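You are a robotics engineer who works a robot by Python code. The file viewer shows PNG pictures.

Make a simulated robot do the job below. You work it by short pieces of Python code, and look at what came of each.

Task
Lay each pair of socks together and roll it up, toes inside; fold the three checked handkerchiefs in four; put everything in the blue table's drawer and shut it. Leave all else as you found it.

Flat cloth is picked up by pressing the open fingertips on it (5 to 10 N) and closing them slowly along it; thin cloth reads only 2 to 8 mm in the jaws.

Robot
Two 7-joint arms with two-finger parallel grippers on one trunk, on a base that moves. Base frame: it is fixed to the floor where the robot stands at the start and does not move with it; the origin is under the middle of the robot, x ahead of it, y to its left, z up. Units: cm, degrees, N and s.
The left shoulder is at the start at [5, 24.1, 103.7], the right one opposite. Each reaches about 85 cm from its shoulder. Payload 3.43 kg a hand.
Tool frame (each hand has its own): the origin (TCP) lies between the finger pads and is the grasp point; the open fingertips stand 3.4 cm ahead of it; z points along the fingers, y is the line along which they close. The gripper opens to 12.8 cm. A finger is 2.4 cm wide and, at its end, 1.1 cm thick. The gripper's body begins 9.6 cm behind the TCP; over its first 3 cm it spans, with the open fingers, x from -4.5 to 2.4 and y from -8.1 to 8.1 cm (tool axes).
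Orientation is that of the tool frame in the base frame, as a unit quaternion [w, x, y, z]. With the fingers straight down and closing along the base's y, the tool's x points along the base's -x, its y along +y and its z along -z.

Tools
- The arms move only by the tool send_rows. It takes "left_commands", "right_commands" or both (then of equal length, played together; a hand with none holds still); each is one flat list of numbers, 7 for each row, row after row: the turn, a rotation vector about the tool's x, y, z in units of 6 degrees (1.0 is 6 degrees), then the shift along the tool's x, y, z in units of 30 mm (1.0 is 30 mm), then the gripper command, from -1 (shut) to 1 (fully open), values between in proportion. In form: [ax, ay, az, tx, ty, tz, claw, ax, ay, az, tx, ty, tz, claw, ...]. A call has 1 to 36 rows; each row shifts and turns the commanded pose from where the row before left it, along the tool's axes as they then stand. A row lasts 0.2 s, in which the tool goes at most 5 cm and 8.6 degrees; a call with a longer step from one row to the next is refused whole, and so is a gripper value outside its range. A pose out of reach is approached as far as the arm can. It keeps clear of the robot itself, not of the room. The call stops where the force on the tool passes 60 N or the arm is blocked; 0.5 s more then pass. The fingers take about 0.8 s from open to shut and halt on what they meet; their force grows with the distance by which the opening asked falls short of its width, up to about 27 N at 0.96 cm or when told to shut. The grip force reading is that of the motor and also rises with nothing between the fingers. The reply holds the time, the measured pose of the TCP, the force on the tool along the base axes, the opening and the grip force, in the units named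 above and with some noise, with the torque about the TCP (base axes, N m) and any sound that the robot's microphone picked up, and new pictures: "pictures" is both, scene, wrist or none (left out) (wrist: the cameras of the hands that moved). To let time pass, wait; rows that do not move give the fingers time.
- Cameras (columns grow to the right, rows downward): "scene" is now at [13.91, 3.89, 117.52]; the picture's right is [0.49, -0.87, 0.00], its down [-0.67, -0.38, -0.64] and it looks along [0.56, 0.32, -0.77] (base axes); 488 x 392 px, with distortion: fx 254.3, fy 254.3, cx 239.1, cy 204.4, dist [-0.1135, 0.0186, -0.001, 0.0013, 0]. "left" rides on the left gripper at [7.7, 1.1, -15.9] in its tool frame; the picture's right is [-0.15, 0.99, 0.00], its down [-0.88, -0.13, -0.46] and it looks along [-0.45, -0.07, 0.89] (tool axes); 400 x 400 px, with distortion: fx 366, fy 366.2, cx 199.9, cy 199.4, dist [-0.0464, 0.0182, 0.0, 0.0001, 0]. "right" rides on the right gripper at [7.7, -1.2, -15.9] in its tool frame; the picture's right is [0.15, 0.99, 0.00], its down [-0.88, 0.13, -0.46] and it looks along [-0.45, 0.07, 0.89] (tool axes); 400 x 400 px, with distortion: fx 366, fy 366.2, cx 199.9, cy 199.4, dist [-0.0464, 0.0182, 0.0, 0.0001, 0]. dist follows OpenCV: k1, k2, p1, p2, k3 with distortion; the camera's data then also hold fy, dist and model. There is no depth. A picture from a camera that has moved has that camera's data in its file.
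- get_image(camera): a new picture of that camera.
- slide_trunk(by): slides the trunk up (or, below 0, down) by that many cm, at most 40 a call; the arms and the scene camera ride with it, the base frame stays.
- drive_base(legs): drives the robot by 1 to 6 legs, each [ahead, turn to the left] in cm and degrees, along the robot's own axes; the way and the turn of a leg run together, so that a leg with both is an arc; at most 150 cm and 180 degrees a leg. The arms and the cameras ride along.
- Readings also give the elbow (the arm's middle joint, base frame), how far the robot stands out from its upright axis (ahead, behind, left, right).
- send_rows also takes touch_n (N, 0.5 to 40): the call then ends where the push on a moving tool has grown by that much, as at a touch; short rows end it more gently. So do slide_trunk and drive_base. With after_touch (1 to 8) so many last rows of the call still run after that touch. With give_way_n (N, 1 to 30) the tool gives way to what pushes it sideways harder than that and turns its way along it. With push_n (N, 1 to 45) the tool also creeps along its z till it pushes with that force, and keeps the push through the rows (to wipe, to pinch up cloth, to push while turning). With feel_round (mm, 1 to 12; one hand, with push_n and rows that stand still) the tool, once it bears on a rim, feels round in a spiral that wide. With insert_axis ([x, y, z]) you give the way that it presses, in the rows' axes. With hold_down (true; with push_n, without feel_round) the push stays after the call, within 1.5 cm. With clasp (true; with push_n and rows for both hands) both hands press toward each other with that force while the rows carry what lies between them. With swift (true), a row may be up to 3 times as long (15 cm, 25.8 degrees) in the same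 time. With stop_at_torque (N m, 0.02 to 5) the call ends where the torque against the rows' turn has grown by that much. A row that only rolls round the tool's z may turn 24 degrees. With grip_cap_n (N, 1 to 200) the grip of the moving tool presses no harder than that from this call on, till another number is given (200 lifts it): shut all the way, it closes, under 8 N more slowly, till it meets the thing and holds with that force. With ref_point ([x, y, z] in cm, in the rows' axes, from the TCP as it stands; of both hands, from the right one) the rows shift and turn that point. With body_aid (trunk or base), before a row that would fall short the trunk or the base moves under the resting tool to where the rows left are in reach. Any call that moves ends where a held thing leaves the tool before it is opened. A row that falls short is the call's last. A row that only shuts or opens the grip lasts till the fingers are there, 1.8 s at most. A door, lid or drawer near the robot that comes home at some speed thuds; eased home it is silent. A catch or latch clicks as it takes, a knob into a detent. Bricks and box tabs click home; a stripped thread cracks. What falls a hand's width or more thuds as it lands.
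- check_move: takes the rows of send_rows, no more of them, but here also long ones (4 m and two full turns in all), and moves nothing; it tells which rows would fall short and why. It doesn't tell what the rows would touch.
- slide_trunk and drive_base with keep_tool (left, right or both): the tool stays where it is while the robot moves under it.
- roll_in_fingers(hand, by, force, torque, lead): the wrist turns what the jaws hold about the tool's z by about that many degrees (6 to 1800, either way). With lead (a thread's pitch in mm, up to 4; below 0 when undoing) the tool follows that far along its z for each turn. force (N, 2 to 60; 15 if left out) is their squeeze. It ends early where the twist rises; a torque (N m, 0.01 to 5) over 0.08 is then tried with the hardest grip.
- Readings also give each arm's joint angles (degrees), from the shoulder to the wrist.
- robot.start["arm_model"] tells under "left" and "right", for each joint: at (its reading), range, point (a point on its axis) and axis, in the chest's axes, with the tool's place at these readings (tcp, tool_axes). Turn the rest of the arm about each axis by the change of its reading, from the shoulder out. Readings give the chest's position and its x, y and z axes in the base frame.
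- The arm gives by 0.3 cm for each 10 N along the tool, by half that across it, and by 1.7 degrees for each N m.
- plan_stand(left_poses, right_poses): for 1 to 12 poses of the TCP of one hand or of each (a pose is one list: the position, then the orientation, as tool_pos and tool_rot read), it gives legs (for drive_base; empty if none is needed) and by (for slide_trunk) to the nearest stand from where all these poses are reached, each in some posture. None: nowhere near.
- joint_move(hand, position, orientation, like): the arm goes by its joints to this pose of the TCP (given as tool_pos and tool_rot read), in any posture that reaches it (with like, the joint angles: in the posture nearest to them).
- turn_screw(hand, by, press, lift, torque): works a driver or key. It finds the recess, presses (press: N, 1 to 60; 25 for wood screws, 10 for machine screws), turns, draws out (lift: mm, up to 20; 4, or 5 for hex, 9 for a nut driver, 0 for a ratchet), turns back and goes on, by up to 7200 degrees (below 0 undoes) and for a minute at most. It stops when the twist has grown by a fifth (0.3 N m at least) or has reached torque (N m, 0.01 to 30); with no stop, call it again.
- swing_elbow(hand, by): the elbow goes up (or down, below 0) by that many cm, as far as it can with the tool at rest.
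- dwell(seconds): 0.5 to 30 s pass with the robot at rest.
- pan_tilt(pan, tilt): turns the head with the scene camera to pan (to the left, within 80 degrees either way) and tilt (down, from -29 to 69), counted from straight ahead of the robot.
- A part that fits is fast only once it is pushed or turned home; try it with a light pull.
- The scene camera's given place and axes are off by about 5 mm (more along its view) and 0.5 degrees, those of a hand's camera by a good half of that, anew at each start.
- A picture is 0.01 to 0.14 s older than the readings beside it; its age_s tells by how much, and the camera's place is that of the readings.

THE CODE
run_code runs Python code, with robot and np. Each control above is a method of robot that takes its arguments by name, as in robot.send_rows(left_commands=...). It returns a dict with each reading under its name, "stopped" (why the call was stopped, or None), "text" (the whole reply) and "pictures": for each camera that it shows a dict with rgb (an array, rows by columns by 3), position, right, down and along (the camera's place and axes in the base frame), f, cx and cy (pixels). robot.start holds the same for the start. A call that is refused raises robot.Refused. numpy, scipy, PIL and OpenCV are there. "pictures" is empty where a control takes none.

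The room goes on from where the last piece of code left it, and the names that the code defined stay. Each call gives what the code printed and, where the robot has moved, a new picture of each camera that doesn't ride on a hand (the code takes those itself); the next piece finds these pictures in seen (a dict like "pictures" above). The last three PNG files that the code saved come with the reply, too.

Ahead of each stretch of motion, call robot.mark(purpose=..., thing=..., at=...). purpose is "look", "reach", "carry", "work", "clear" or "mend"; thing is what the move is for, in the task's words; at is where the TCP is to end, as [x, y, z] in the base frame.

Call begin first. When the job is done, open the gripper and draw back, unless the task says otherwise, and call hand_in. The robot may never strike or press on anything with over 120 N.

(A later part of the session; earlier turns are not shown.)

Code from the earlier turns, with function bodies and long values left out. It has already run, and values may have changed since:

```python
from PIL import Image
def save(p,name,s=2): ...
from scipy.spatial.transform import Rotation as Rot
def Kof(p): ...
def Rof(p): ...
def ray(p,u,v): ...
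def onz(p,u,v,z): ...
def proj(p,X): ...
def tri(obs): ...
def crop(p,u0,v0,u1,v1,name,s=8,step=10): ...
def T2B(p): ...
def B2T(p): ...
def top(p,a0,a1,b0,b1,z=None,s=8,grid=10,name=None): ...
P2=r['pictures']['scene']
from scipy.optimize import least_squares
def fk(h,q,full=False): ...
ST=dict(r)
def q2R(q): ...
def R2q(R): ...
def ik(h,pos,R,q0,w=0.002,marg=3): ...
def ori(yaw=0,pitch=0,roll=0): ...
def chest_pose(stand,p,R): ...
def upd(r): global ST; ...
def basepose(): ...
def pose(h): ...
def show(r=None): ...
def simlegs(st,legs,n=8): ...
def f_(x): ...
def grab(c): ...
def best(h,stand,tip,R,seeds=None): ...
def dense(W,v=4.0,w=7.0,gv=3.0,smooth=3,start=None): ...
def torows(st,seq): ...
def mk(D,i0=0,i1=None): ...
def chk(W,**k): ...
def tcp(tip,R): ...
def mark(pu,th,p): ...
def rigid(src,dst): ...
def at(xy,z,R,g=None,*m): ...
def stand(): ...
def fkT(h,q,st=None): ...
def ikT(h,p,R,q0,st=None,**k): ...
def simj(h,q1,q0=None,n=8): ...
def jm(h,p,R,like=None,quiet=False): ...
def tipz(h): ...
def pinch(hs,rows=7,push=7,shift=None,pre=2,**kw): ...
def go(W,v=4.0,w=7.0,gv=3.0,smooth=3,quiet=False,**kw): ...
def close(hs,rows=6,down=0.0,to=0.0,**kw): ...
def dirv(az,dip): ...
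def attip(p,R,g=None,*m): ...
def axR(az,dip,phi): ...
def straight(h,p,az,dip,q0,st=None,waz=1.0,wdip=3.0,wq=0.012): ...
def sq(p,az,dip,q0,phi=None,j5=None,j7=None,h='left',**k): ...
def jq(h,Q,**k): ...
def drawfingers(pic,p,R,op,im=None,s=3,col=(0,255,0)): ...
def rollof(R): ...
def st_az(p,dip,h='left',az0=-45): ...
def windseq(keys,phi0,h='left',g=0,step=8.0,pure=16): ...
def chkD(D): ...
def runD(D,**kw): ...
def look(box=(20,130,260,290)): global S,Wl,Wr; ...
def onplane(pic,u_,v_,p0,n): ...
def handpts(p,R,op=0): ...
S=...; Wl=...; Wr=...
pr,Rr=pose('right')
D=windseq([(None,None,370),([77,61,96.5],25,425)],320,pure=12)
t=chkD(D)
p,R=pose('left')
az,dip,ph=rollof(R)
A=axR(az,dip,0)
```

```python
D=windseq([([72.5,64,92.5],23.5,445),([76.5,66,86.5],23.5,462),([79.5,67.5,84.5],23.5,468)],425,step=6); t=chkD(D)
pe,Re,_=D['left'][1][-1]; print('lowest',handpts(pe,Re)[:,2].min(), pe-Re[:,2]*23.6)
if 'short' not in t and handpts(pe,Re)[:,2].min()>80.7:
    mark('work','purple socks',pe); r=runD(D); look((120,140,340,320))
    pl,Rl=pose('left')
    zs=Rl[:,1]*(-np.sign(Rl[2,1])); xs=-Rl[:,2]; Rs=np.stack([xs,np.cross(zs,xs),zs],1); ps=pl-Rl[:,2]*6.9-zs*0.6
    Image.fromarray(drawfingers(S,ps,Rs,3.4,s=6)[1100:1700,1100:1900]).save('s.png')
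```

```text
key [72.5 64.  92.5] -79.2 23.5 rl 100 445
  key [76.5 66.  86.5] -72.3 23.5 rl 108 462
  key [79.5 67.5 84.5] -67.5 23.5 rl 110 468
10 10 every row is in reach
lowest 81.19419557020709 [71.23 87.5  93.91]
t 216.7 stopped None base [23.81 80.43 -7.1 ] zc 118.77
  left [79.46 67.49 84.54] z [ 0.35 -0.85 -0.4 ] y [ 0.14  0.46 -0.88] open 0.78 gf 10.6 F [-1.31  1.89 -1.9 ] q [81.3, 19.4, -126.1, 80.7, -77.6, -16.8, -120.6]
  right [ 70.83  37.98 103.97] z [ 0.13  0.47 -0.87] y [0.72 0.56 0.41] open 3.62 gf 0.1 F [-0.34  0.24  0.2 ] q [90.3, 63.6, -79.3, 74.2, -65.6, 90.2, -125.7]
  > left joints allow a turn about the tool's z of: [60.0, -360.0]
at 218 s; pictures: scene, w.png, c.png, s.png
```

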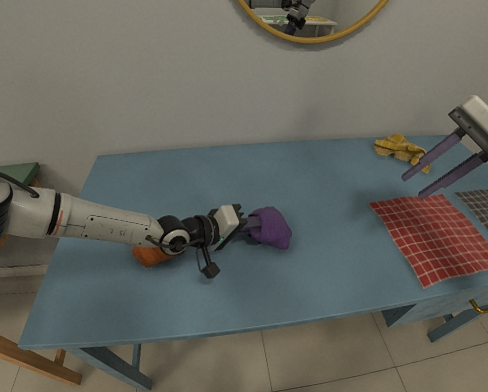

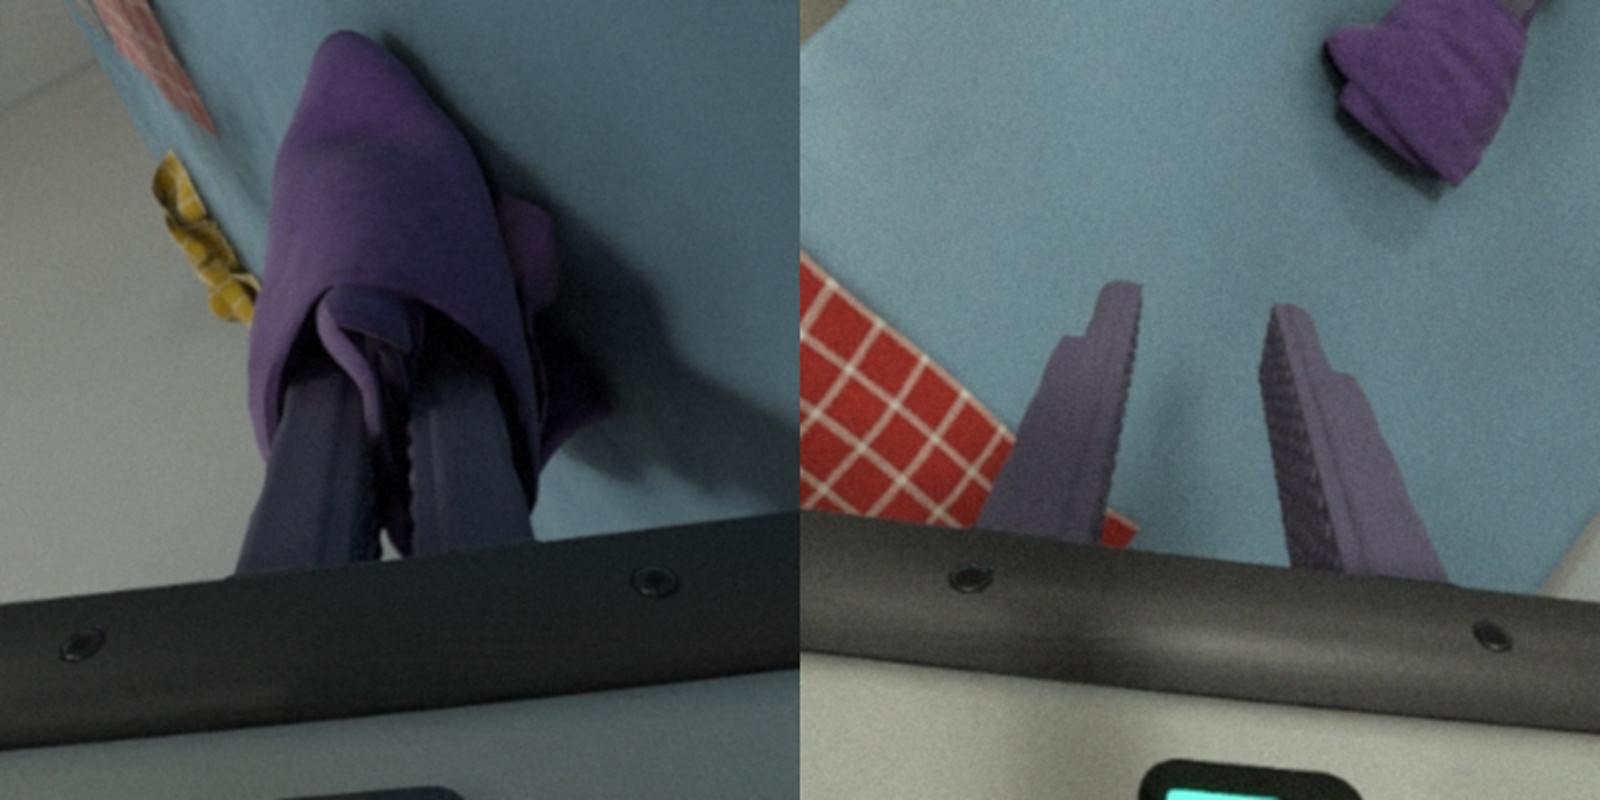

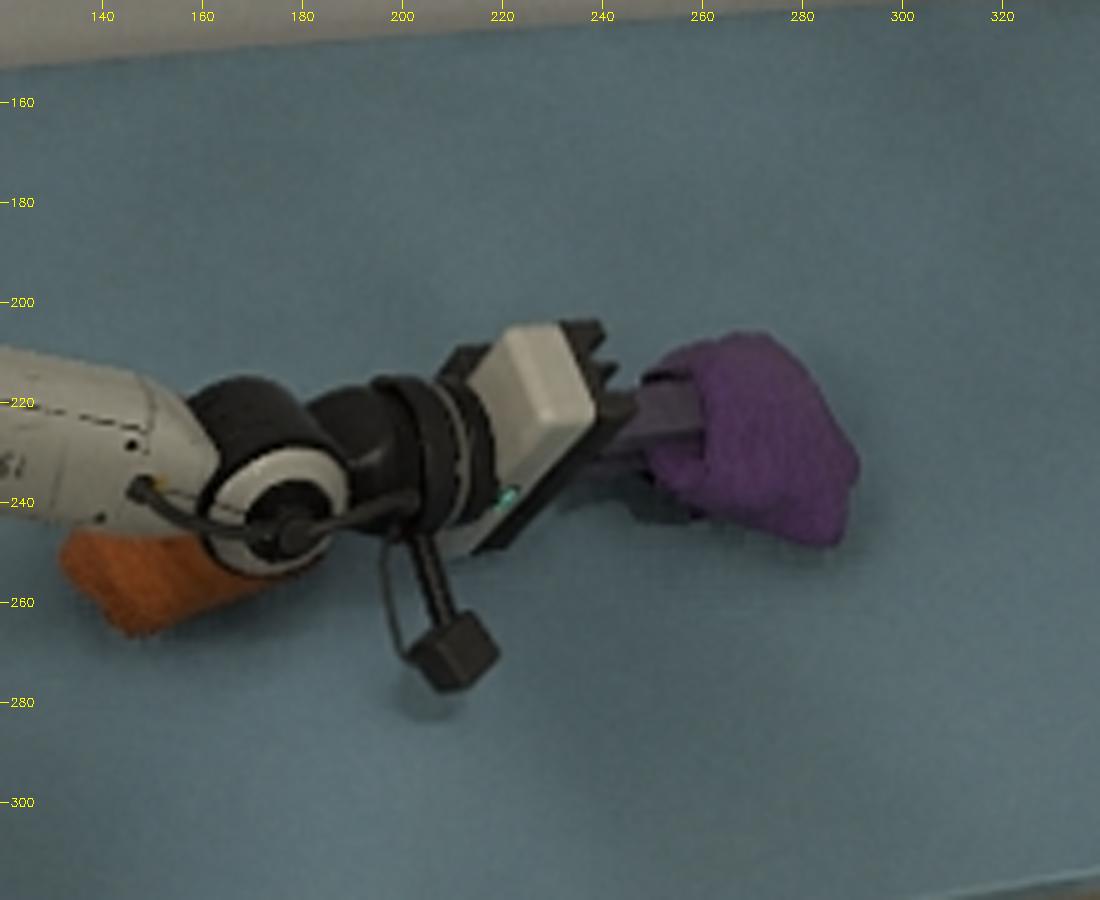

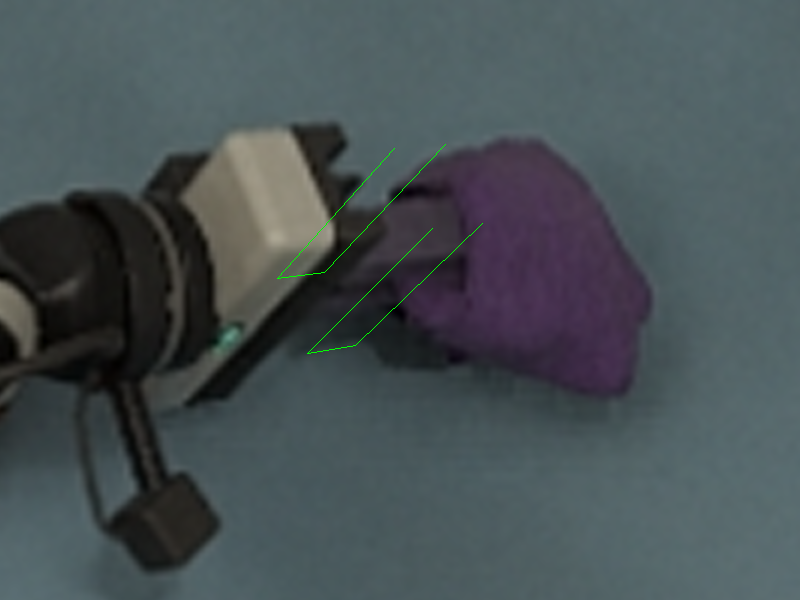

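```python
ps=pl-Rl[:,2]*7.1-zs*0.6
t=chk({'right':[(ps-zs*11,Rs,3.6),(ps,Rs,3.6,6)]},v=3)
if 'short' not in t:
    mark('reach','roll of purple socks',ps)
    go({'right':[(ps-zs*11,Rs,3.6),(ps-zs*6.5,Rs,3.6,2)]},v=3,quiet=True)
    r=go({'right':[(ps,Rs,3.6)]},v=1,smooth=1,touch_n=7)
    if not r['bad']:
        pl,Rl=pose('left'); pe=pl-Rl[:,2]*12.5
        W={'left':[(pl-Rl[:,2]*0.1,Rl,1.55,3),(pl-Rl[:,2]*0.2,Rl,1.55,2),(pe,Rl,1.55)],'right':[(None,None,2.85),None,None]}
        t=chk(W,v=1,smooth=1)
        if 'short' not in t:
            mark('clear','roll of purple socks',pe); r=go(W,v=0.8,smooth=1)
look((120,140,340,320))
```

```text
19 rows: every row is in reach
t 227.2 stopped None base [23.81 80.43 -7.1 ] zc 118.8
  left [79.46 67.49 84.54] z [ 0.35 -0.85 -0.4 ] y [ 0.13  0.46 -0.88] open 0.78 gf 10.9 F [-2.09  2.09 -3.  ] q [81.3, 19.4, -126.1, 80.7, -77.3, -16.8, -120.7]
  right [76.85 73.23 87.84] z [ 0.13  0.47 -0.87] y [0.93 0.26 0.28] open 3.62 gf 0.0 F [ 0.83 -1.18  1.  ] q [78.6, 25.0, -91.7, 80.4, -84.9, 56.3, -65.3]
  > right joints allow a turn about the tool's z of: [240.0, -100.0]
18 rows: every row is in reach
t 232.0 stopped None base [23.81 80.43 -7.1 ] zc 118.8
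  left [75.16 78.17 89.49] z [ 0.35 -0.85 -0.4 ] y [ 0.14  0.47 -0.87] open 1.48 gf 0.1 F [ 0.4   1.88 -1.6 ] q [88.2, 43.0, -126.6, 104.4, -80.8, -13.5, -126.7]
  right [76.9  73.21 87.87] z [ 0.13  0.47 -0.87] y [0.93 0.26 0.28] open 2.84 gf 0.0 F [0.31 0.52 0.2 ] q [78.6, 25.0, -91.6, 80.3, -84.8, 56.3, -65.4]
  > left joints allow a turn about the tool's z of: [50.0, -360.0]
  > right joints allow a turn about the tool's z of: [240.0, -100.0]
at 232 s; pictures: scene, w.png, c.png
```

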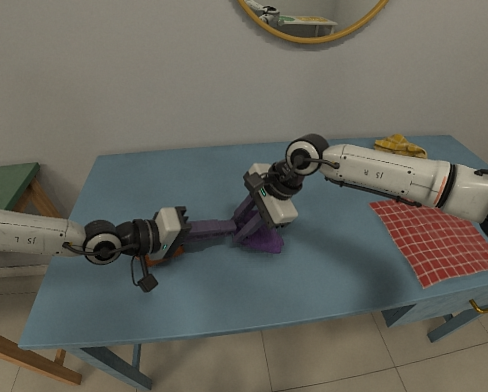

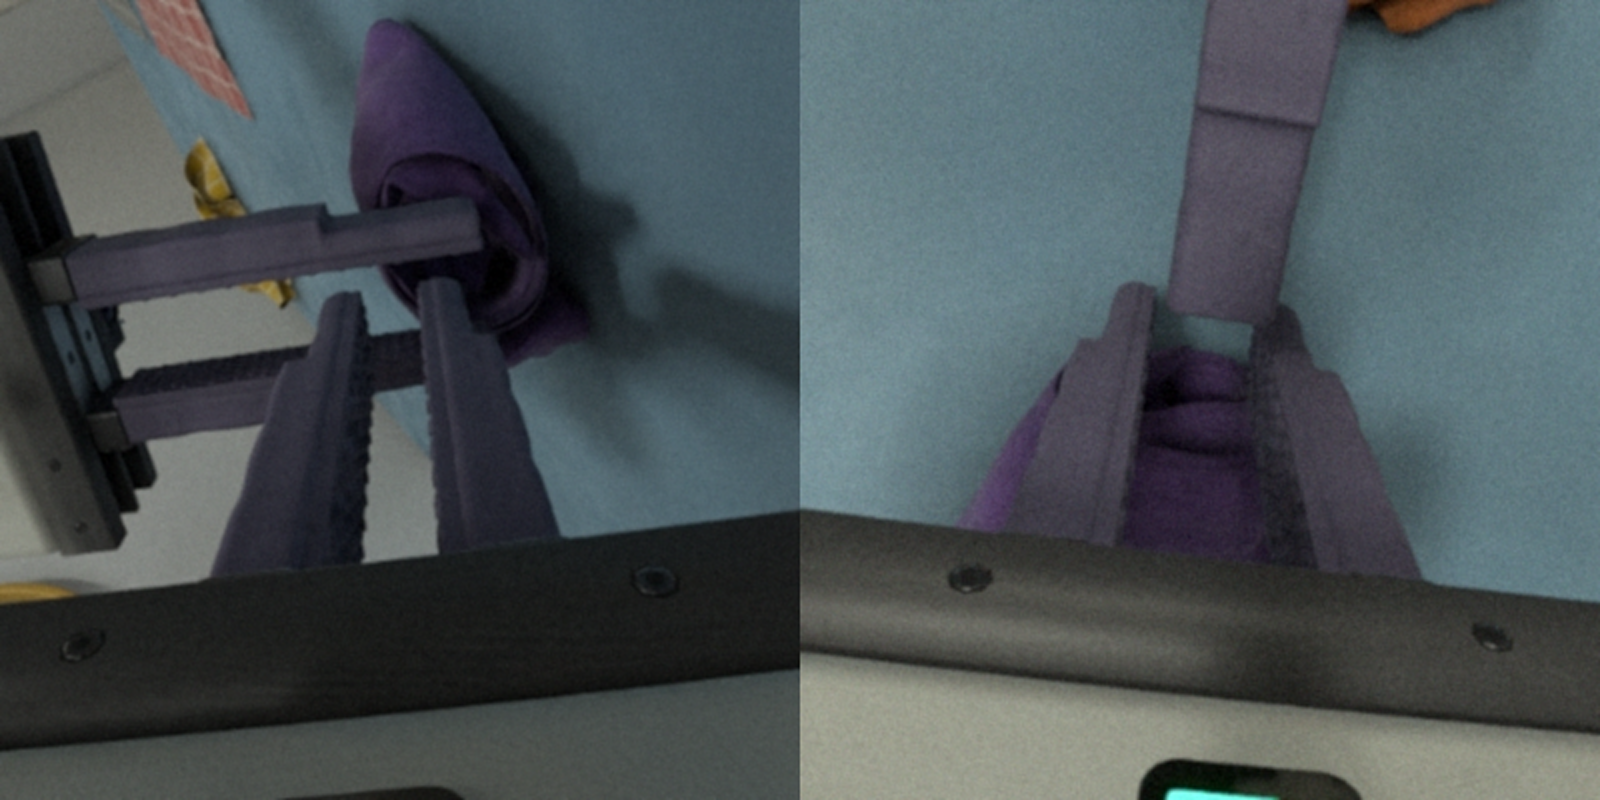

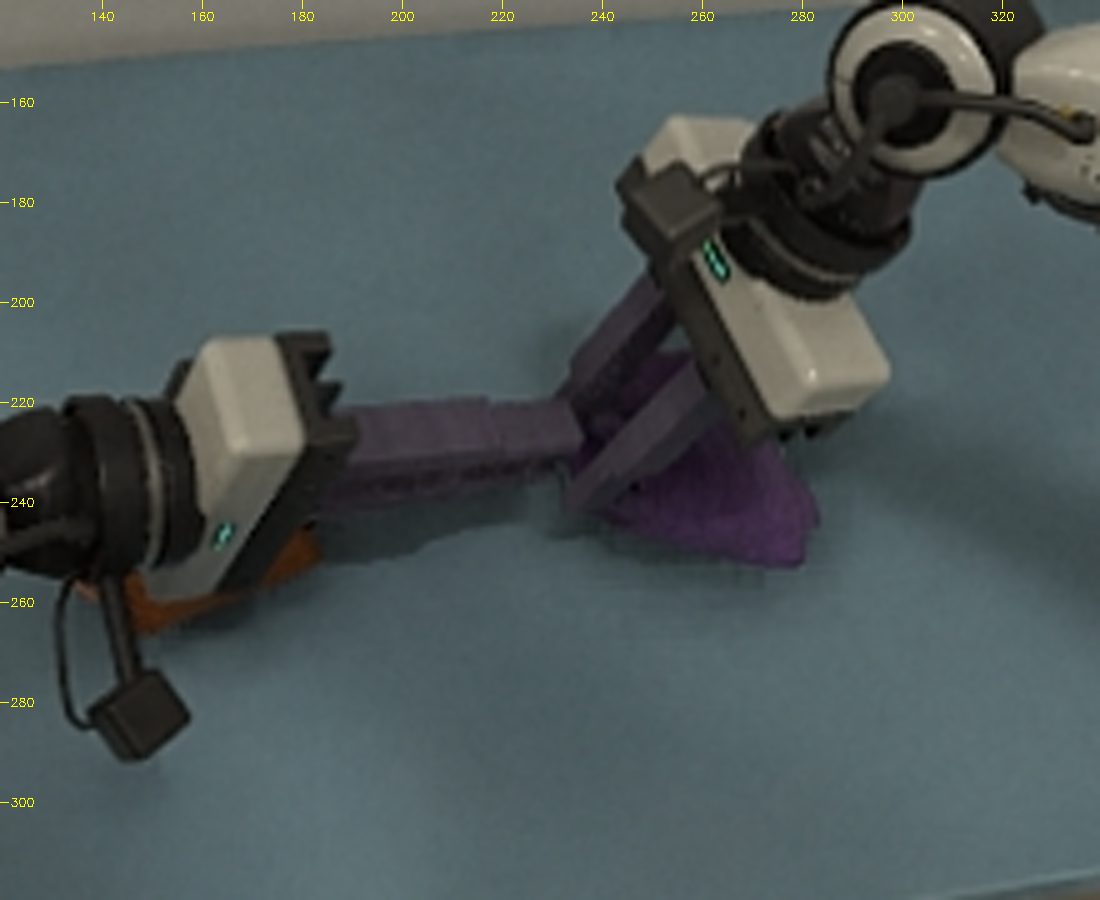

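```python
for a,b in [(1083,168),(1128,215),(1185,235),(1330,405)]: print('wall',B2T(onz(P2,a/3,b/3,0)))
pr,Rr=pose('right')
mark('clear','roll of purple socks',[68,58,102])
r=go({'right':[(pr-Rr[:,2]*8,Rr,3.0),([68,52,102],ori(-80,0,0),3.2)]},v=3.5)
look((120,170,340,300))
```

```text
wall [ 125.85 -137.78    0.  ]
wall [ 109.43 -139.08    0.  ]
wall [ 100.25 -148.48    0.  ]
wall [  51.6  -150.46   -0.  ]
t 234.7 stopped None base [23.81 80.43 -7.1 ] zc 118.74
  left [75.17 78.11 89.5 ] z [ 0.35 -0.85 -0.4 ] y [ 0.14  0.46 -0.88] open 1.48 gf 0.1 F [-0.53  1.7  -2.4 ] q [88.3, 42.9, -126.6, 104.5, -80.6, -13.4, -126.7]
  right [ 68.    51.96 102.  ] z [ 0.  0. -1.] y [0.98 0.17 0.  ] open 3.13 gf 0.0 F [ 0.49  3.78 -0.1 ] q [102.7, 46.7, -94.6, 99.0, -80.7, 93.1, -55.1]
  > right joints allow a turn about the tool's z of: [230.0, -110.0]
at 235 s; pictures: scene, w.png, c.png
```

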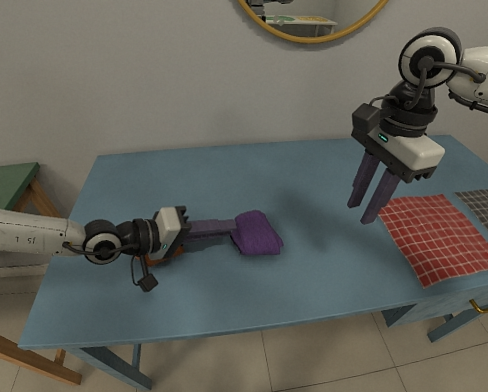

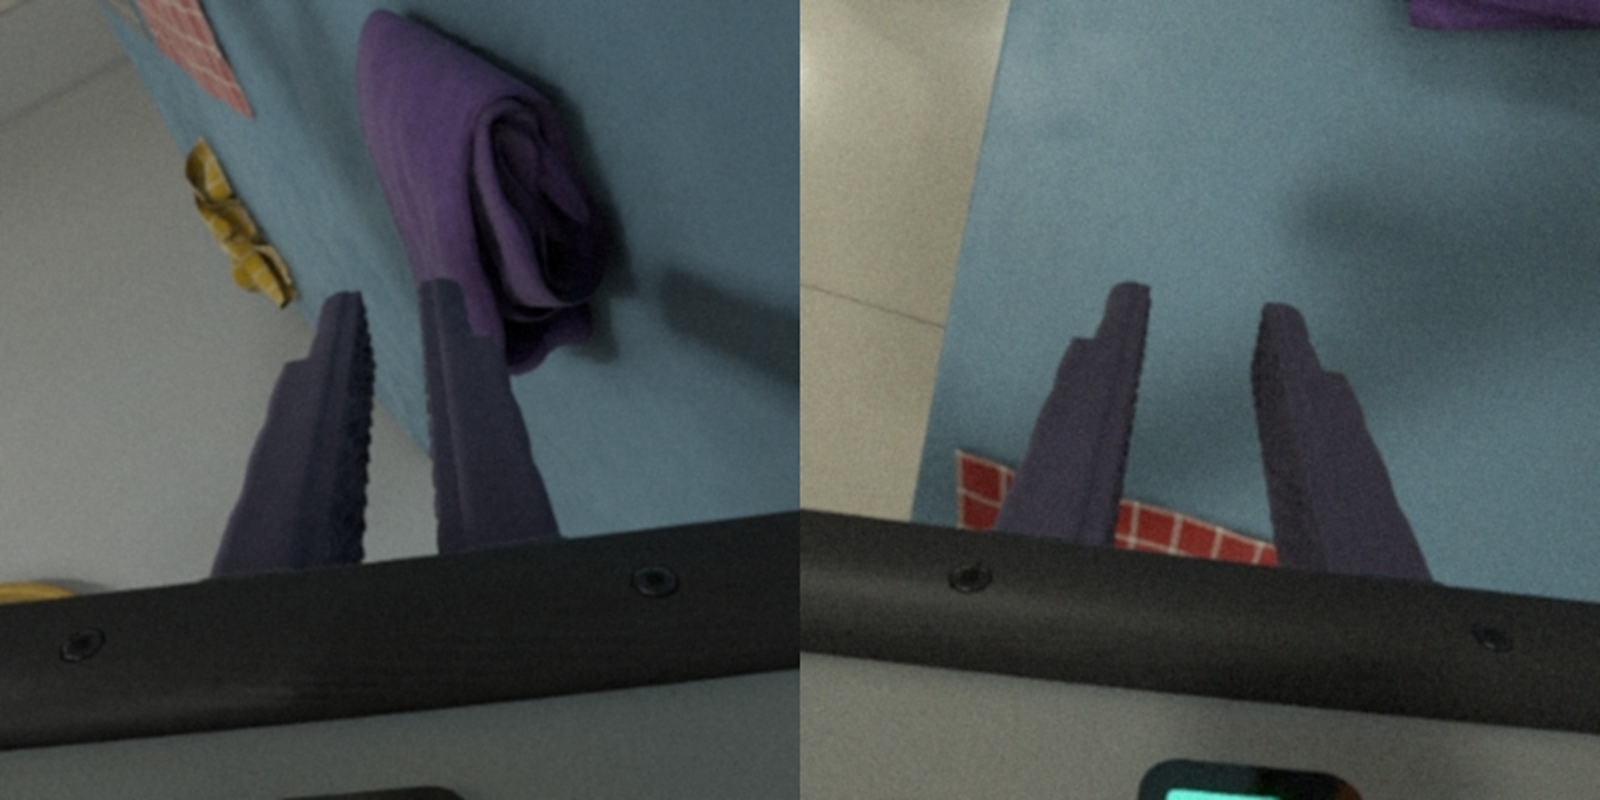

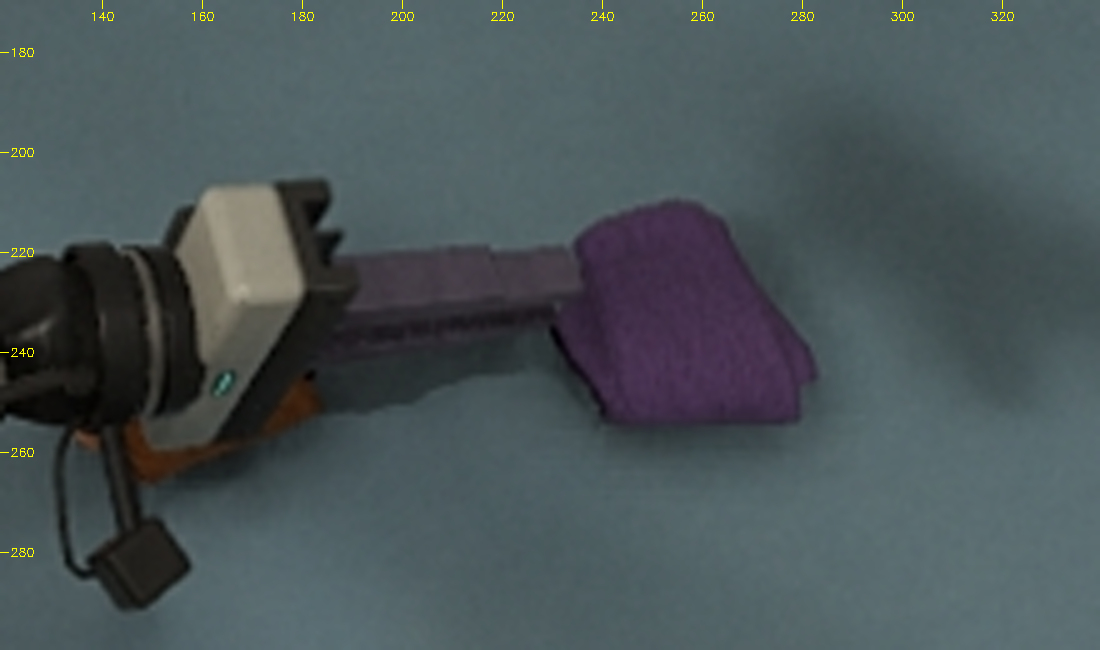

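```python
pL=np.array([72,92,103.]); RLd=ori(-90,0)
q,e,er=ikT('left',pL,RLd,[85,45,-85,95,90,-90,-30],w=0.004); print(q.round(),e,er); simj('left',q); qL=q
q0=np.array(ST['left_joint angles'])
print([round(handpts(*fkT('left',q0+(q-q0)*t)[:2])[:,2].min(),1) for t in np.linspace(0,1,11)])
# reach at the handkerchief stands
for st,TL,TR in [((29.5,3,-10,112),(87,-1.5),(87,-25)),((29.5,3,10,112),(87,31),(87,7.5)),((31,3,-12,112),(87,-1.5),(87,-25)),((31,3,12,112),(87,31),(87,7.5))]:
    for h,T_,sd in [('left',TL,[80,10,-70,40,70,-90,-30]),('right',TR,[85,20,-85,40,-90,85,-50])]:
        q,e,er=ikT(h,np.array([*T_,83.5]),ori(-90,0),sd,st); print(st,h,q.round(),round(e,2))
bp=basepose()
def f_(x): return simlegs(bp,[[0,x[0]],[x[1],0],[x[2],-12-(bp[2]+x[0])]])[-1][:2]-[31,3]
x=least_squares(lambda x:np.r_[f_(x),0.01*(x[2]-22)],[-90,60,22]).x
legs=[[0,float(x[0])],[float(x[1]),0],[float(x[2]),float(-12-(bp[2]+x[0]))]]; print(legs); print(simlegs(bp,legs,3))
```

```text
[  95.   39.  -82.   99.   95. -100.  -22.] 0.0005625170378460243 0.0018803086349236707
   [74.82 78.1  89.52] [ 0.35 -0.85 -0.4 ] elbow [ 57.79 120.59 116.84]
   [81.36 77.54 97.33] [ 0.56 -0.81 -0.19] elbow [ 58.01 120.28 117.33]
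   [ 87.6   80.18 103.19] [ 0.77 -0.64 -0.08] elbow [ 58.22 119.99 117.84]
   [ 92.15  84.77 106.08] [ 0.91 -0.4  -0.1 ] elbow [ 58.4  119.71 118.36]
   [ 93.94  89.52 105.96] [ 0.95 -0.15 -0.25] elbow [ 58.56 119.45 118.9 ]
   [ 92.46  92.86 103.88] [ 0.87  0.02 -0.49] elbow [ 58.7  119.2  119.44]
   [ 87.78  94.   101.58] [ 0.66  0.08 -0.75] elbow [ 58.81 118.96 119.99]
   [ 80.58  93.28 100.89] [ 0.35  0.06 -0.93] elbow [ 58.9  118.74 120.55]
   [ 72.  92. 103.] [ 0. -0. -1.] elbow [ 58.97 118.54 121.1 ]
[np.float64(86.2), np.float64(90.7), np.float64(94.6), np.float64(99.1), np.float64(102.4), np.float64(103.6), np.float64(101.5), np.float64(99.0), np.float64(97.3), np.float64(97.4), np.float64(99.6)]
(29.5, 3, -10, 112) left [ 77.   7. -74.  56.  71. -94. -34.] 0.0
(29.5, 3, -10, 112) right [ 85.  18. -89.  50. -93.  86. -68.] 0.0
(29.5, 3, 10, 112) left [ 78.  17. -73.  49.  73. -93. -69.] 0.0
(29.5, 3, 10, 112) right [ 84.   8. -90.  56. -94.  87. -32.] 0.0
(31, 3, -12, 112) left [ 75.  12. -74.  65.  71. -96. -28.] 0.0
(31, 3, -12, 112) right [ 85.  17. -89.  53. -94.  86. -67.] 0.0
(31, 3, 12, 112) left [ 78.  16. -74.  53.  73. -93. -68.] 0.0
(31, 3, 12, 112) right [ 84.  13. -89.  65. -95.  87. -27.] 0.0
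[[0, -87.43749082316936], [61.473922600904224, 0], [22.0, 82.53749082316935]]
[[ 23.81  80.43 -36.25]
 [ 23.81  80.43 -65.39]
 [ 23.81  80.43 -94.54]
 [ 22.19  60.   -94.54]
 [ 20.57  39.57 -94.54]
 [ 18.95  19.15 -94.54]
 [ 20.11  11.98 -67.02]
 [ 24.46   6.16 -39.51]
 [ 31.     3.   -12.  ]]
at 235 s; pictures: none, as the robot has not moved
```

```python
mark('clear','roll of purple socks',pL)
r=jm('left',pL,RLd,qL)
S=grab('scene'); crop(S,110,180,300,290,'c.png',s=7); S_rolls=S
x=least_squares(lambda x:np.r_[simlegs(bp,[[0,x[0]],[x[1],0],[x[2],-12-(bp[2]+x[0])]])[-1][:2]-[27.5,3],0.01*(x[2]-18)],[-90,60,18]).x
legs=[[0,float(x[0])],[float(x[1]),0],[float(x[2]),float(-12-(bp[2]+x[0]))]]; print(legs)
mark('reach','black checked handkerchief',[87,-1.5,83.5])
r=upd(robot.drive_base(legs=legs)); show(r); S=r['pictures']['scene']; save(S,'s.png',3)
top(S,50,128,-38,45,z=80.2,s=12,grid=5,name='t.png');
```

```text
t 239.8 stopped None base [23.81 80.43 -7.1 ] zc 118.7
  left [ 71.97  92.08 103.01] z [ 0. -0. -1.] y [1. 0. 0.] open 1.48 gf 0.0 F [-0.3   1.18  0.  ] q [94.7, 39.6, -81.9, 100.1, 95.6, -100.2, -21.5]
  right [ 67.99  51.98 101.99] z [ 0.  0. -1.] y [0.98 0.17 0.  ] open 3.13 gf 0.1 F [-0.63  0.88  0.2 ] q [102.7, 46.7, -94.5, 99.0, -80.6, 93.2, -55.1]
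[[0, -88.29115420564798], [64.4537348098879, 0], [18.0, 83.39115420564798]]
t 250.7 stopped None base [ 28.96   3.39 -12.2 ] zc 118.7
  left [ 77.49  10.67 102.98] z [ 0.  0. -1.] y [ 1.   -0.08  0.  ] open 1.48 gf 0.0 F [-0.14  1.87 -0.8 ] q [94.6, 39.6, -81.8, 100.1, 95.5, -100.2, -21.5]
  right [ 70.1  -28.92 101.97] z [ 0.  0. -1.] y [1.   0.09 0.  ] open 3.13 gf 0.1 F [ 2.4   2.08 -0.2 ] q [102.6, 46.8, -94.4, 99.2, -80.7, 93.1, -55.0]
at 251 s; pictures: scene, c.png, s.png, t.png
```

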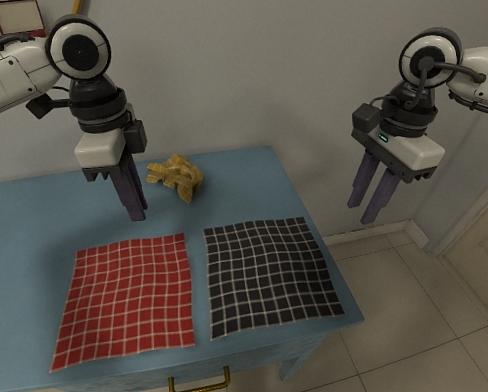

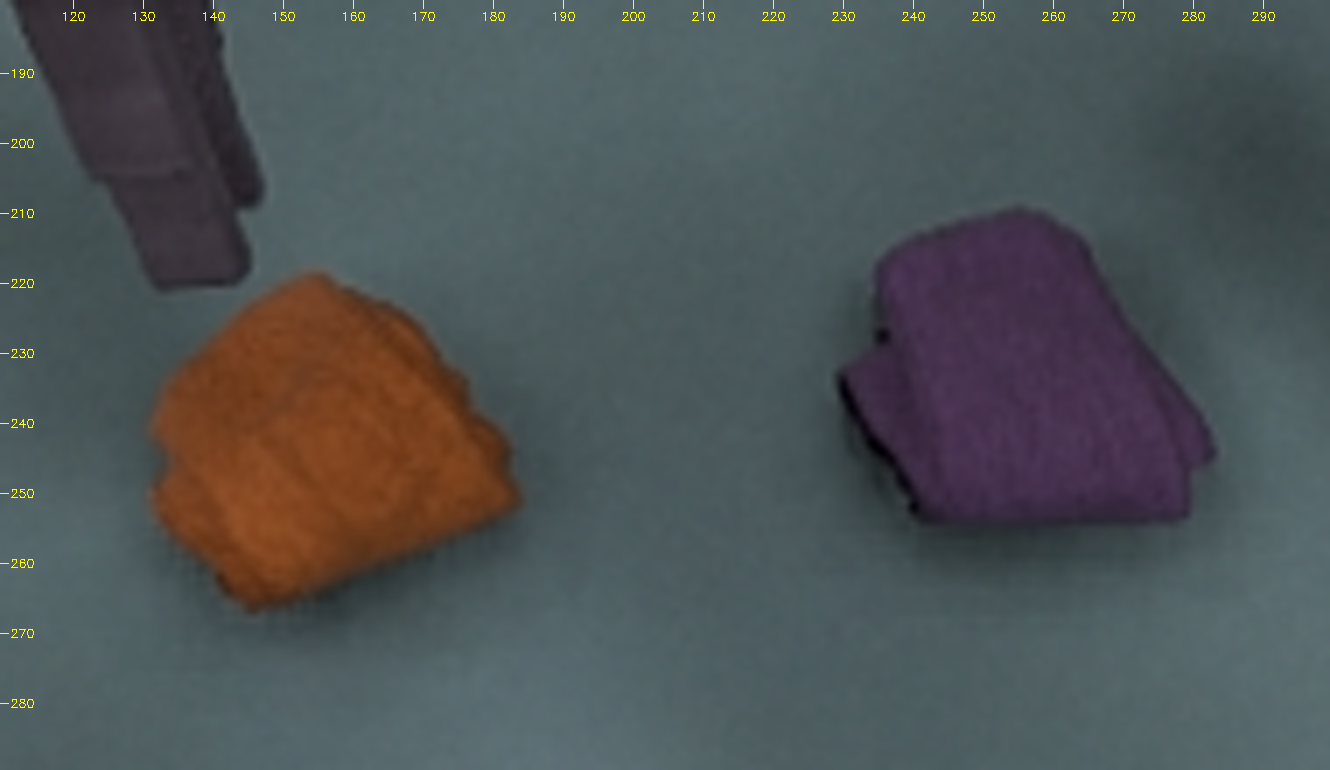

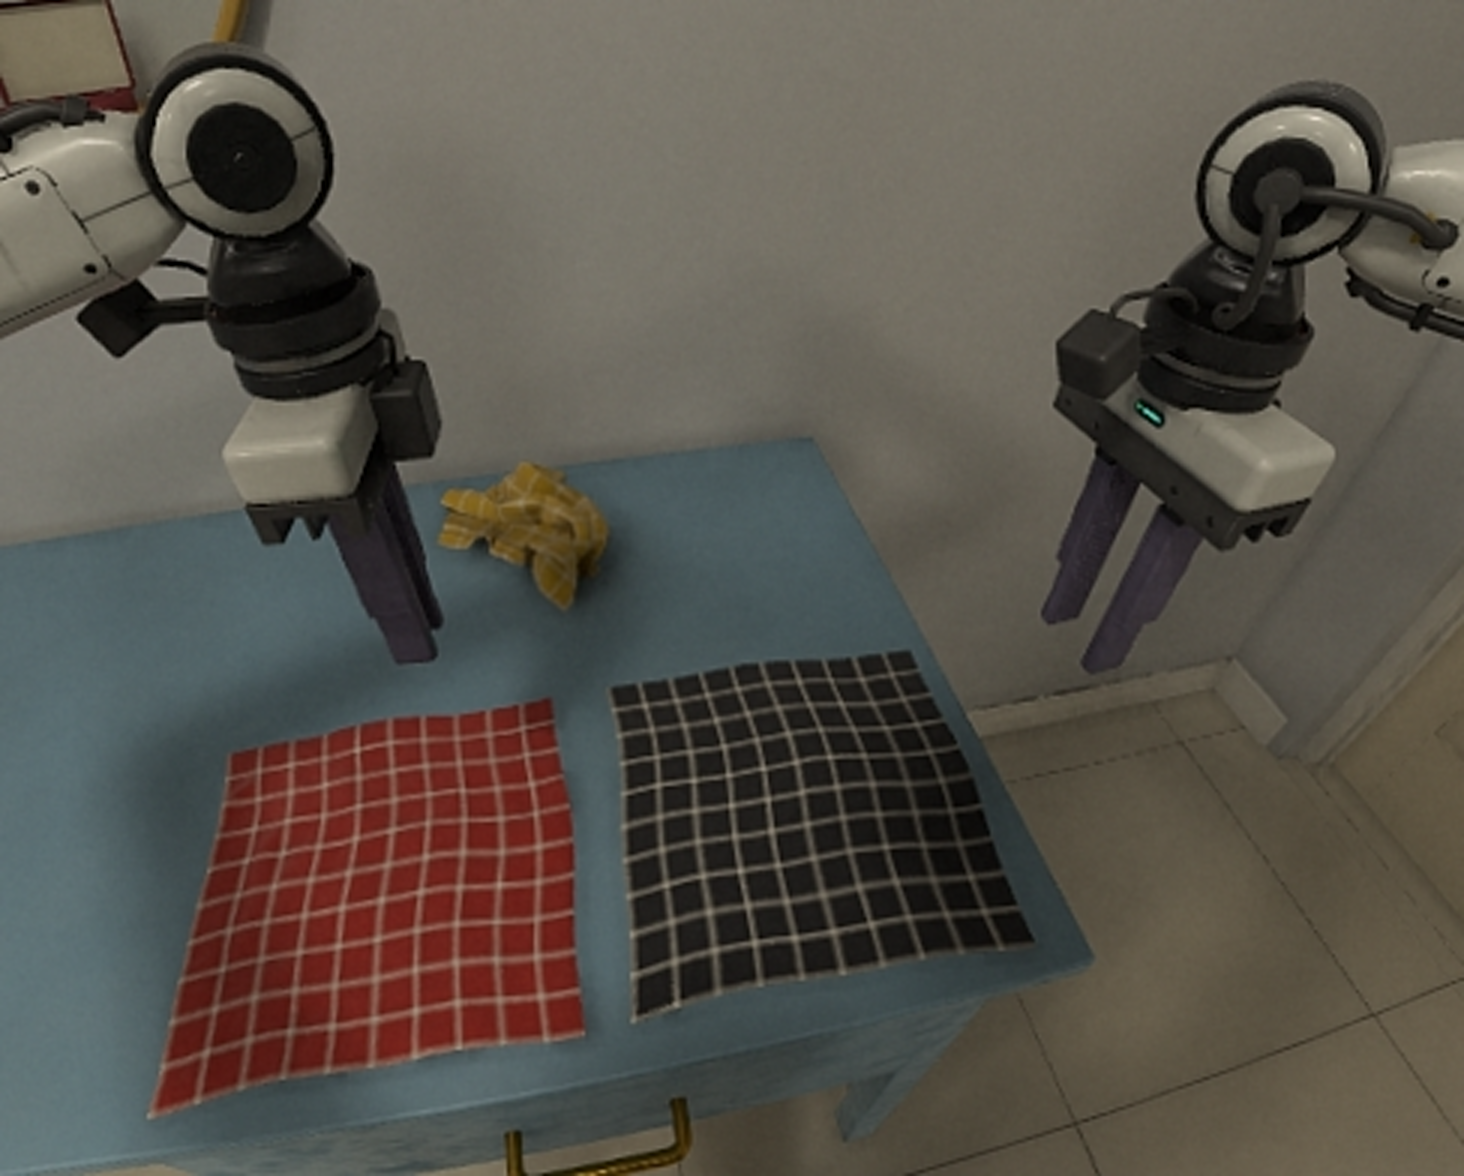

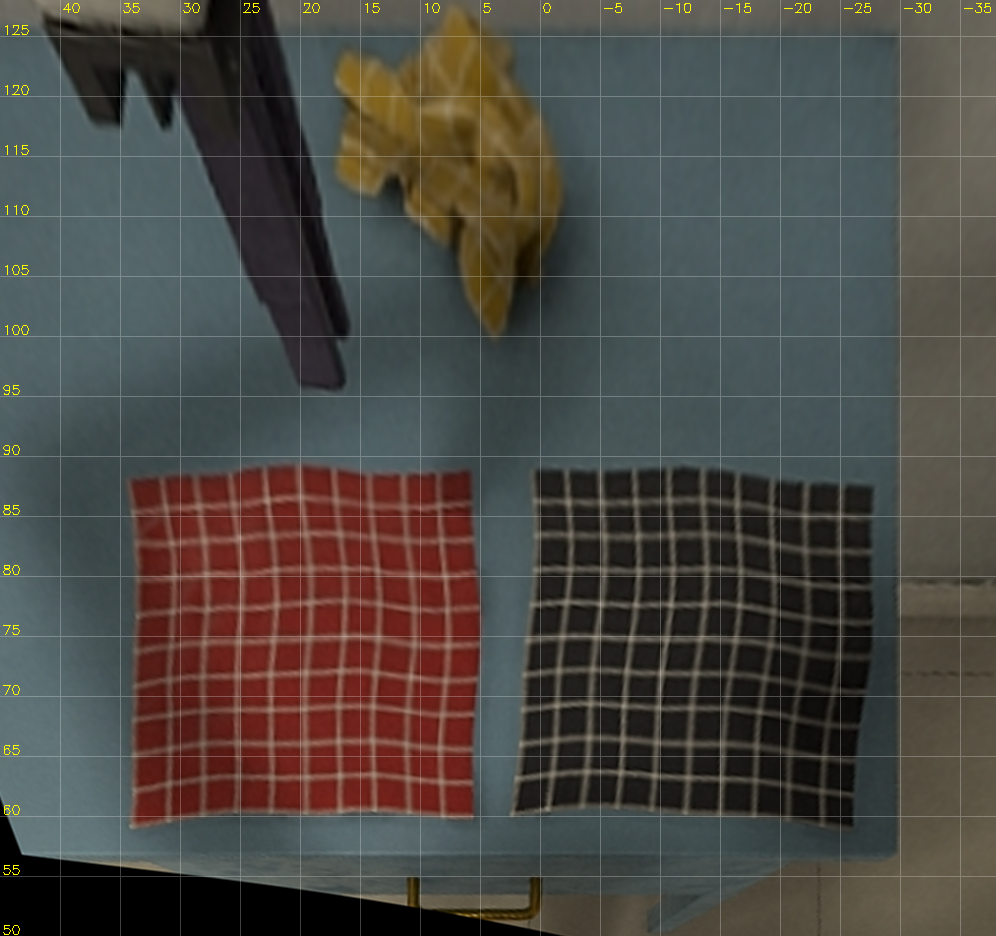

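```python
S_h0=S
cFL=np.array([87.8,0.6]); cFR=np.array([86.4,-27.5])
def frame(c0,c1):
    e=(c0-c1)/np.linalg.norm(c0-c1); nn=np.array([e[1],-e[0]]); return e,nn,np.degrees(np.arctan2(nn[1],nn[0]))
e,nn,an=frame(cFL,cFR); print(e,nn,an)
RF=ori(-90+an,0)
gL=cFL-e*1.9-nn*2.1; gR=cFR+e*1.9-nn*2.1
W={'left':[at(gL-[1,-1],88,RF,3.0),at(gL,83,RF,3.0)],'right':[at(gR-[1,0],88,RF,3.0),at(gR,83,RF,3.0)]}
t=chk(W)
def tops(cl,cr,z,half=8,s=40):
    Image.fromarray(np.hstack([top(Wl,cl[0]-half,cl[0]+half,cl[1]-half,cl[1]+half,z=z,s=s,grid=2),top(Wr,cr[0]-half,cr[0]+half,cr[1]-half,cr[1]+half,z=z,s=s,grid=2)])).save('t.png')
if 'short' not in t:
    r=go(W); look(None); tops(cFL,cFR,80.2)
```

```text
[0.05 1.  ] [ 1.   -0.05] -2.8522355812925255
8 rows: every row is in reach
t 252.7 stopped None base [ 28.97   3.38 -12.2 ] zc 118.7
  left [85.56 -1.17 86.39] z [-0.   -0.01 -1.  ] y [ 1.   -0.06 -0.  ] open 2.81 gf 0.0 F [ 0.81  0.44 -0.4 ] q [80.5, 12.3, -90.4, 60.8, 83.2, -83.2, -32.2]
  right [ 84.45 -25.49  86.37] z [-0.  0. -1.] y [ 1.   -0.05 -0.  ] open 3.13 gf 0.2 F [-0.57  0.75  0.  ] q [84.6, 17.6, -98.2, 52.1, -88.0, 79.0, -64.5]
  > left joints allow a turn about the tool's z of: [140.0, -200.0]
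  > right joints allow a turn about the tool's z of: [230.0, -100.0]
at 253 s; pictures: scene, w.png, t.png
```

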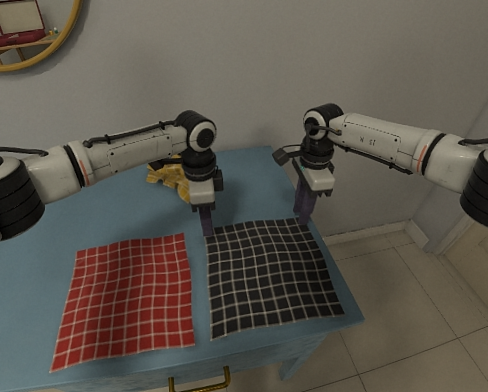

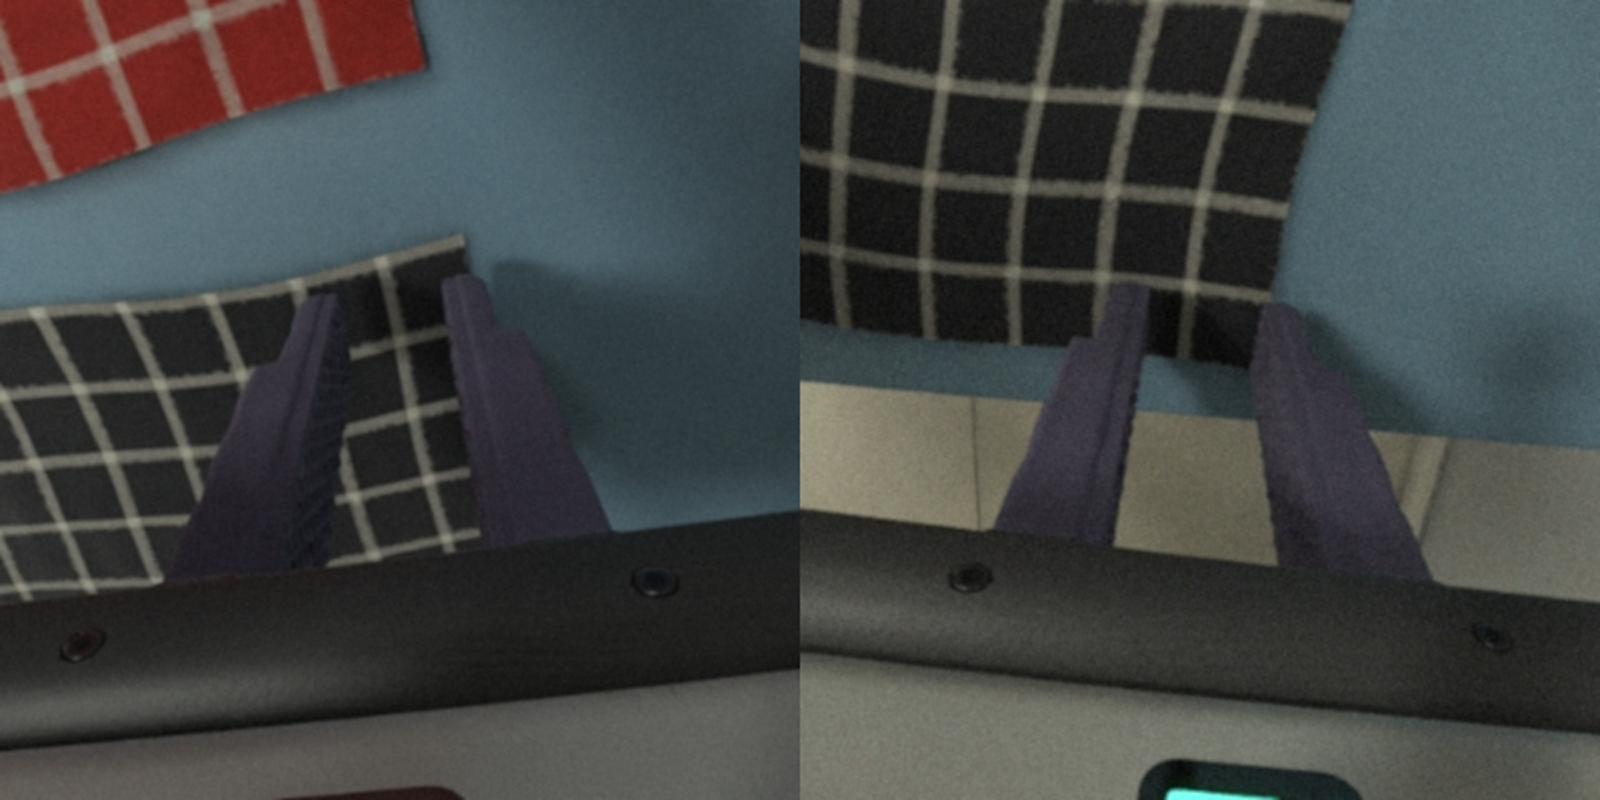

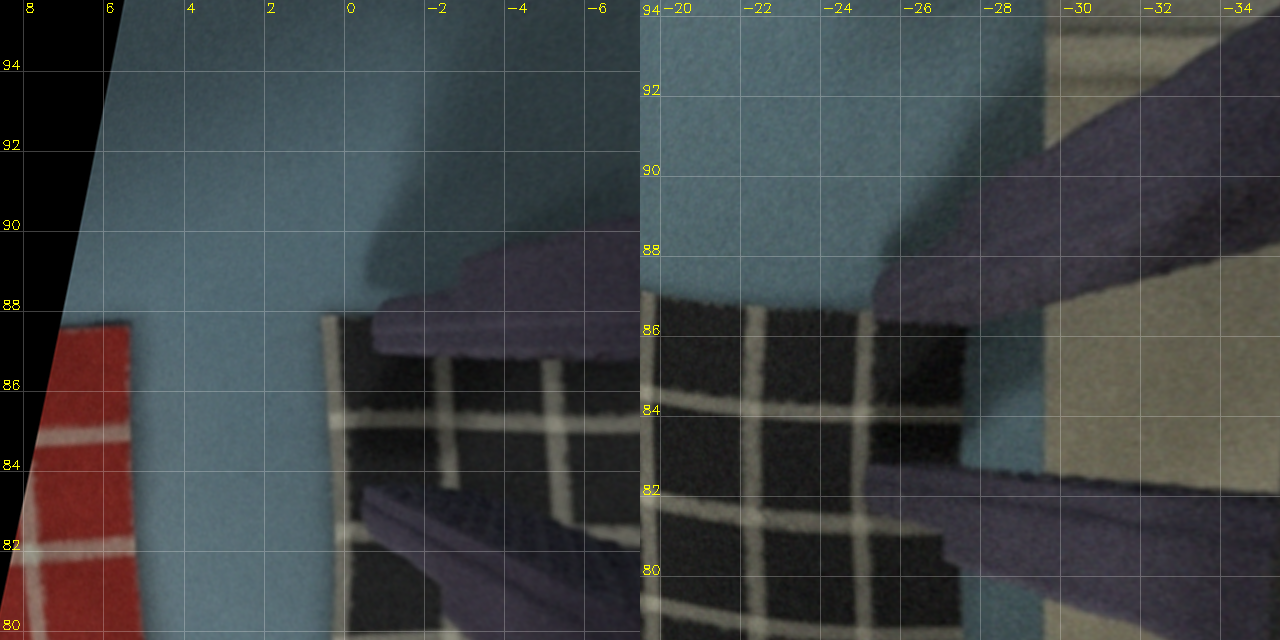

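```python
def fix(p):
    p=dict(p); r_=np.array(p['right'],float); M=Rot.from_rotvec(-r_*np.radians(0.55)).as_matrix()
    p['down']=M@np.array(p['down']); p['along']=M@np.array(p['along']); f=np.cross([0,0,1.],r_)
    p['position']=np.array(p['position'])+[0,0,-0.4]+0.15*f; return p
for a,b in [(611,688),(912,651),(552,700),(634,1021),(1035,943),(811,438),(1093,961)]:
    print(B2T(onz(S_h0,a/3-.33,b/3-.33,80.2))[:2],B2T(onz(fix(S_h0),a/3-.33,b/3-.33,80.2))[:2])
cFL=np.array([87.9,0.55]); cFR=np.array([86.55,-27.7])
gL=cFL-e*1.8-nn*2.0; gR=cFR+e*1.8-nn*2.1
mark('reach','black checked handkerchief',at(gL,80.1,RF)[0])
r=go({'left':[at(gL,81,RF,3.0),at(gL,80.0,RF,3.0,4)],'right':[at(gR,81,RF,3.0),at(gR,80.0,RF,3.0,4)]},v=2,smooth=1); print(tipz('left'),tipz('right'))
```

```text
[88.73  0.33] [87.7  0.4]
[ 87.26 -27.97] [ 86.22 -27.44]
[88.43  5.67] [87.41  5.66]
[60.06  2.26] [59.55  2.31]
[ 58.98 -26.08] [ 58.47 -25.72]
[124.96 -29.56] [122.79 -28.82]
[ 56.73 -29.53] [ 56.24 -29.13]
t 254.6 stopped None base [ 28.97   3.38 -12.2 ] zc 118.71
  left [85.87 -1.18 83.52] z [ 0.  0. -1.] y [ 1.   -0.05  0.  ] open 2.81 gf 0.1 F [1.06 0.24 3.6 ] q [77.8, 10.7, -91.0, 57.1, 81.5, -80.9, -33.3]
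  right [ 84.56 -25.88  83.53] z [ 0. -0. -1.] y [ 1.   -0.05  0.  ] open 3.02 gf 0.0 F [-0.63  1.42  3.  ] q [81.7, 16.5, -98.7, 48.8, -88.8, 76.4, -66.3]
  > left joints allow a turn about the tool's z of: [130.0, -210.0]
  > right joints allow a turn about the tool's z of: [240.0, -100.0]
80.11607240675961 80.12957169722473
at 255 s; pictures: scene
```

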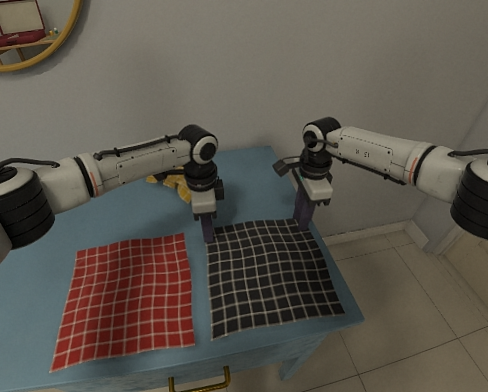

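```python
def pinchW(sh,down=0.1,rows=7,**kw):
    """sh: {hand: world shift (xy)} while closing"""
    W={}
    for h,s in sh.items():
        p,R=pose(h); d=down[h] if isinstance(down,dict) else down; p1=p-[0,0,d]; p2=p1+[s[0],s[1],0]
        W[h]=[(p1,R,None,1),(p2,R,0,rows),(p2,R,0,1)]
    return go(W,smooth=1,**kw)
r=pinchW({'left':-nn*1.3,'right':-nn*1.4},0.11); look(None)
```

```text
t 256.6 stopped None base [ 28.97   3.38 -12.2 ] zc 118.7
  left [84.6  -1.11 83.52] z [ 0.  0. -1.] y [ 1.   -0.05  0.  ] open 0.0 gf 21.3 F [1.82 1.12 4.2 ] q [77.6, 12.5, -91.0, 61.8, 81.0, -81.1, -30.5]
  right [ 83.2  -25.74  83.53] z [ 0.01 -0.   -1.  ] y [ 1.   -0.05  0.01] open 0.0 gf 21.7 F [3.24 3.69 3.4 ] q [82.2, 19.8, -99.2, 56.0, -89.9, 75.7, -62.4]
  > left joints allow a turn about the tool's z of: [140.0, -200.0]
  > right joints allow a turn about the tool's z of: [230.0, -110.0]
at 257 s; pictures: scene, w.png
```

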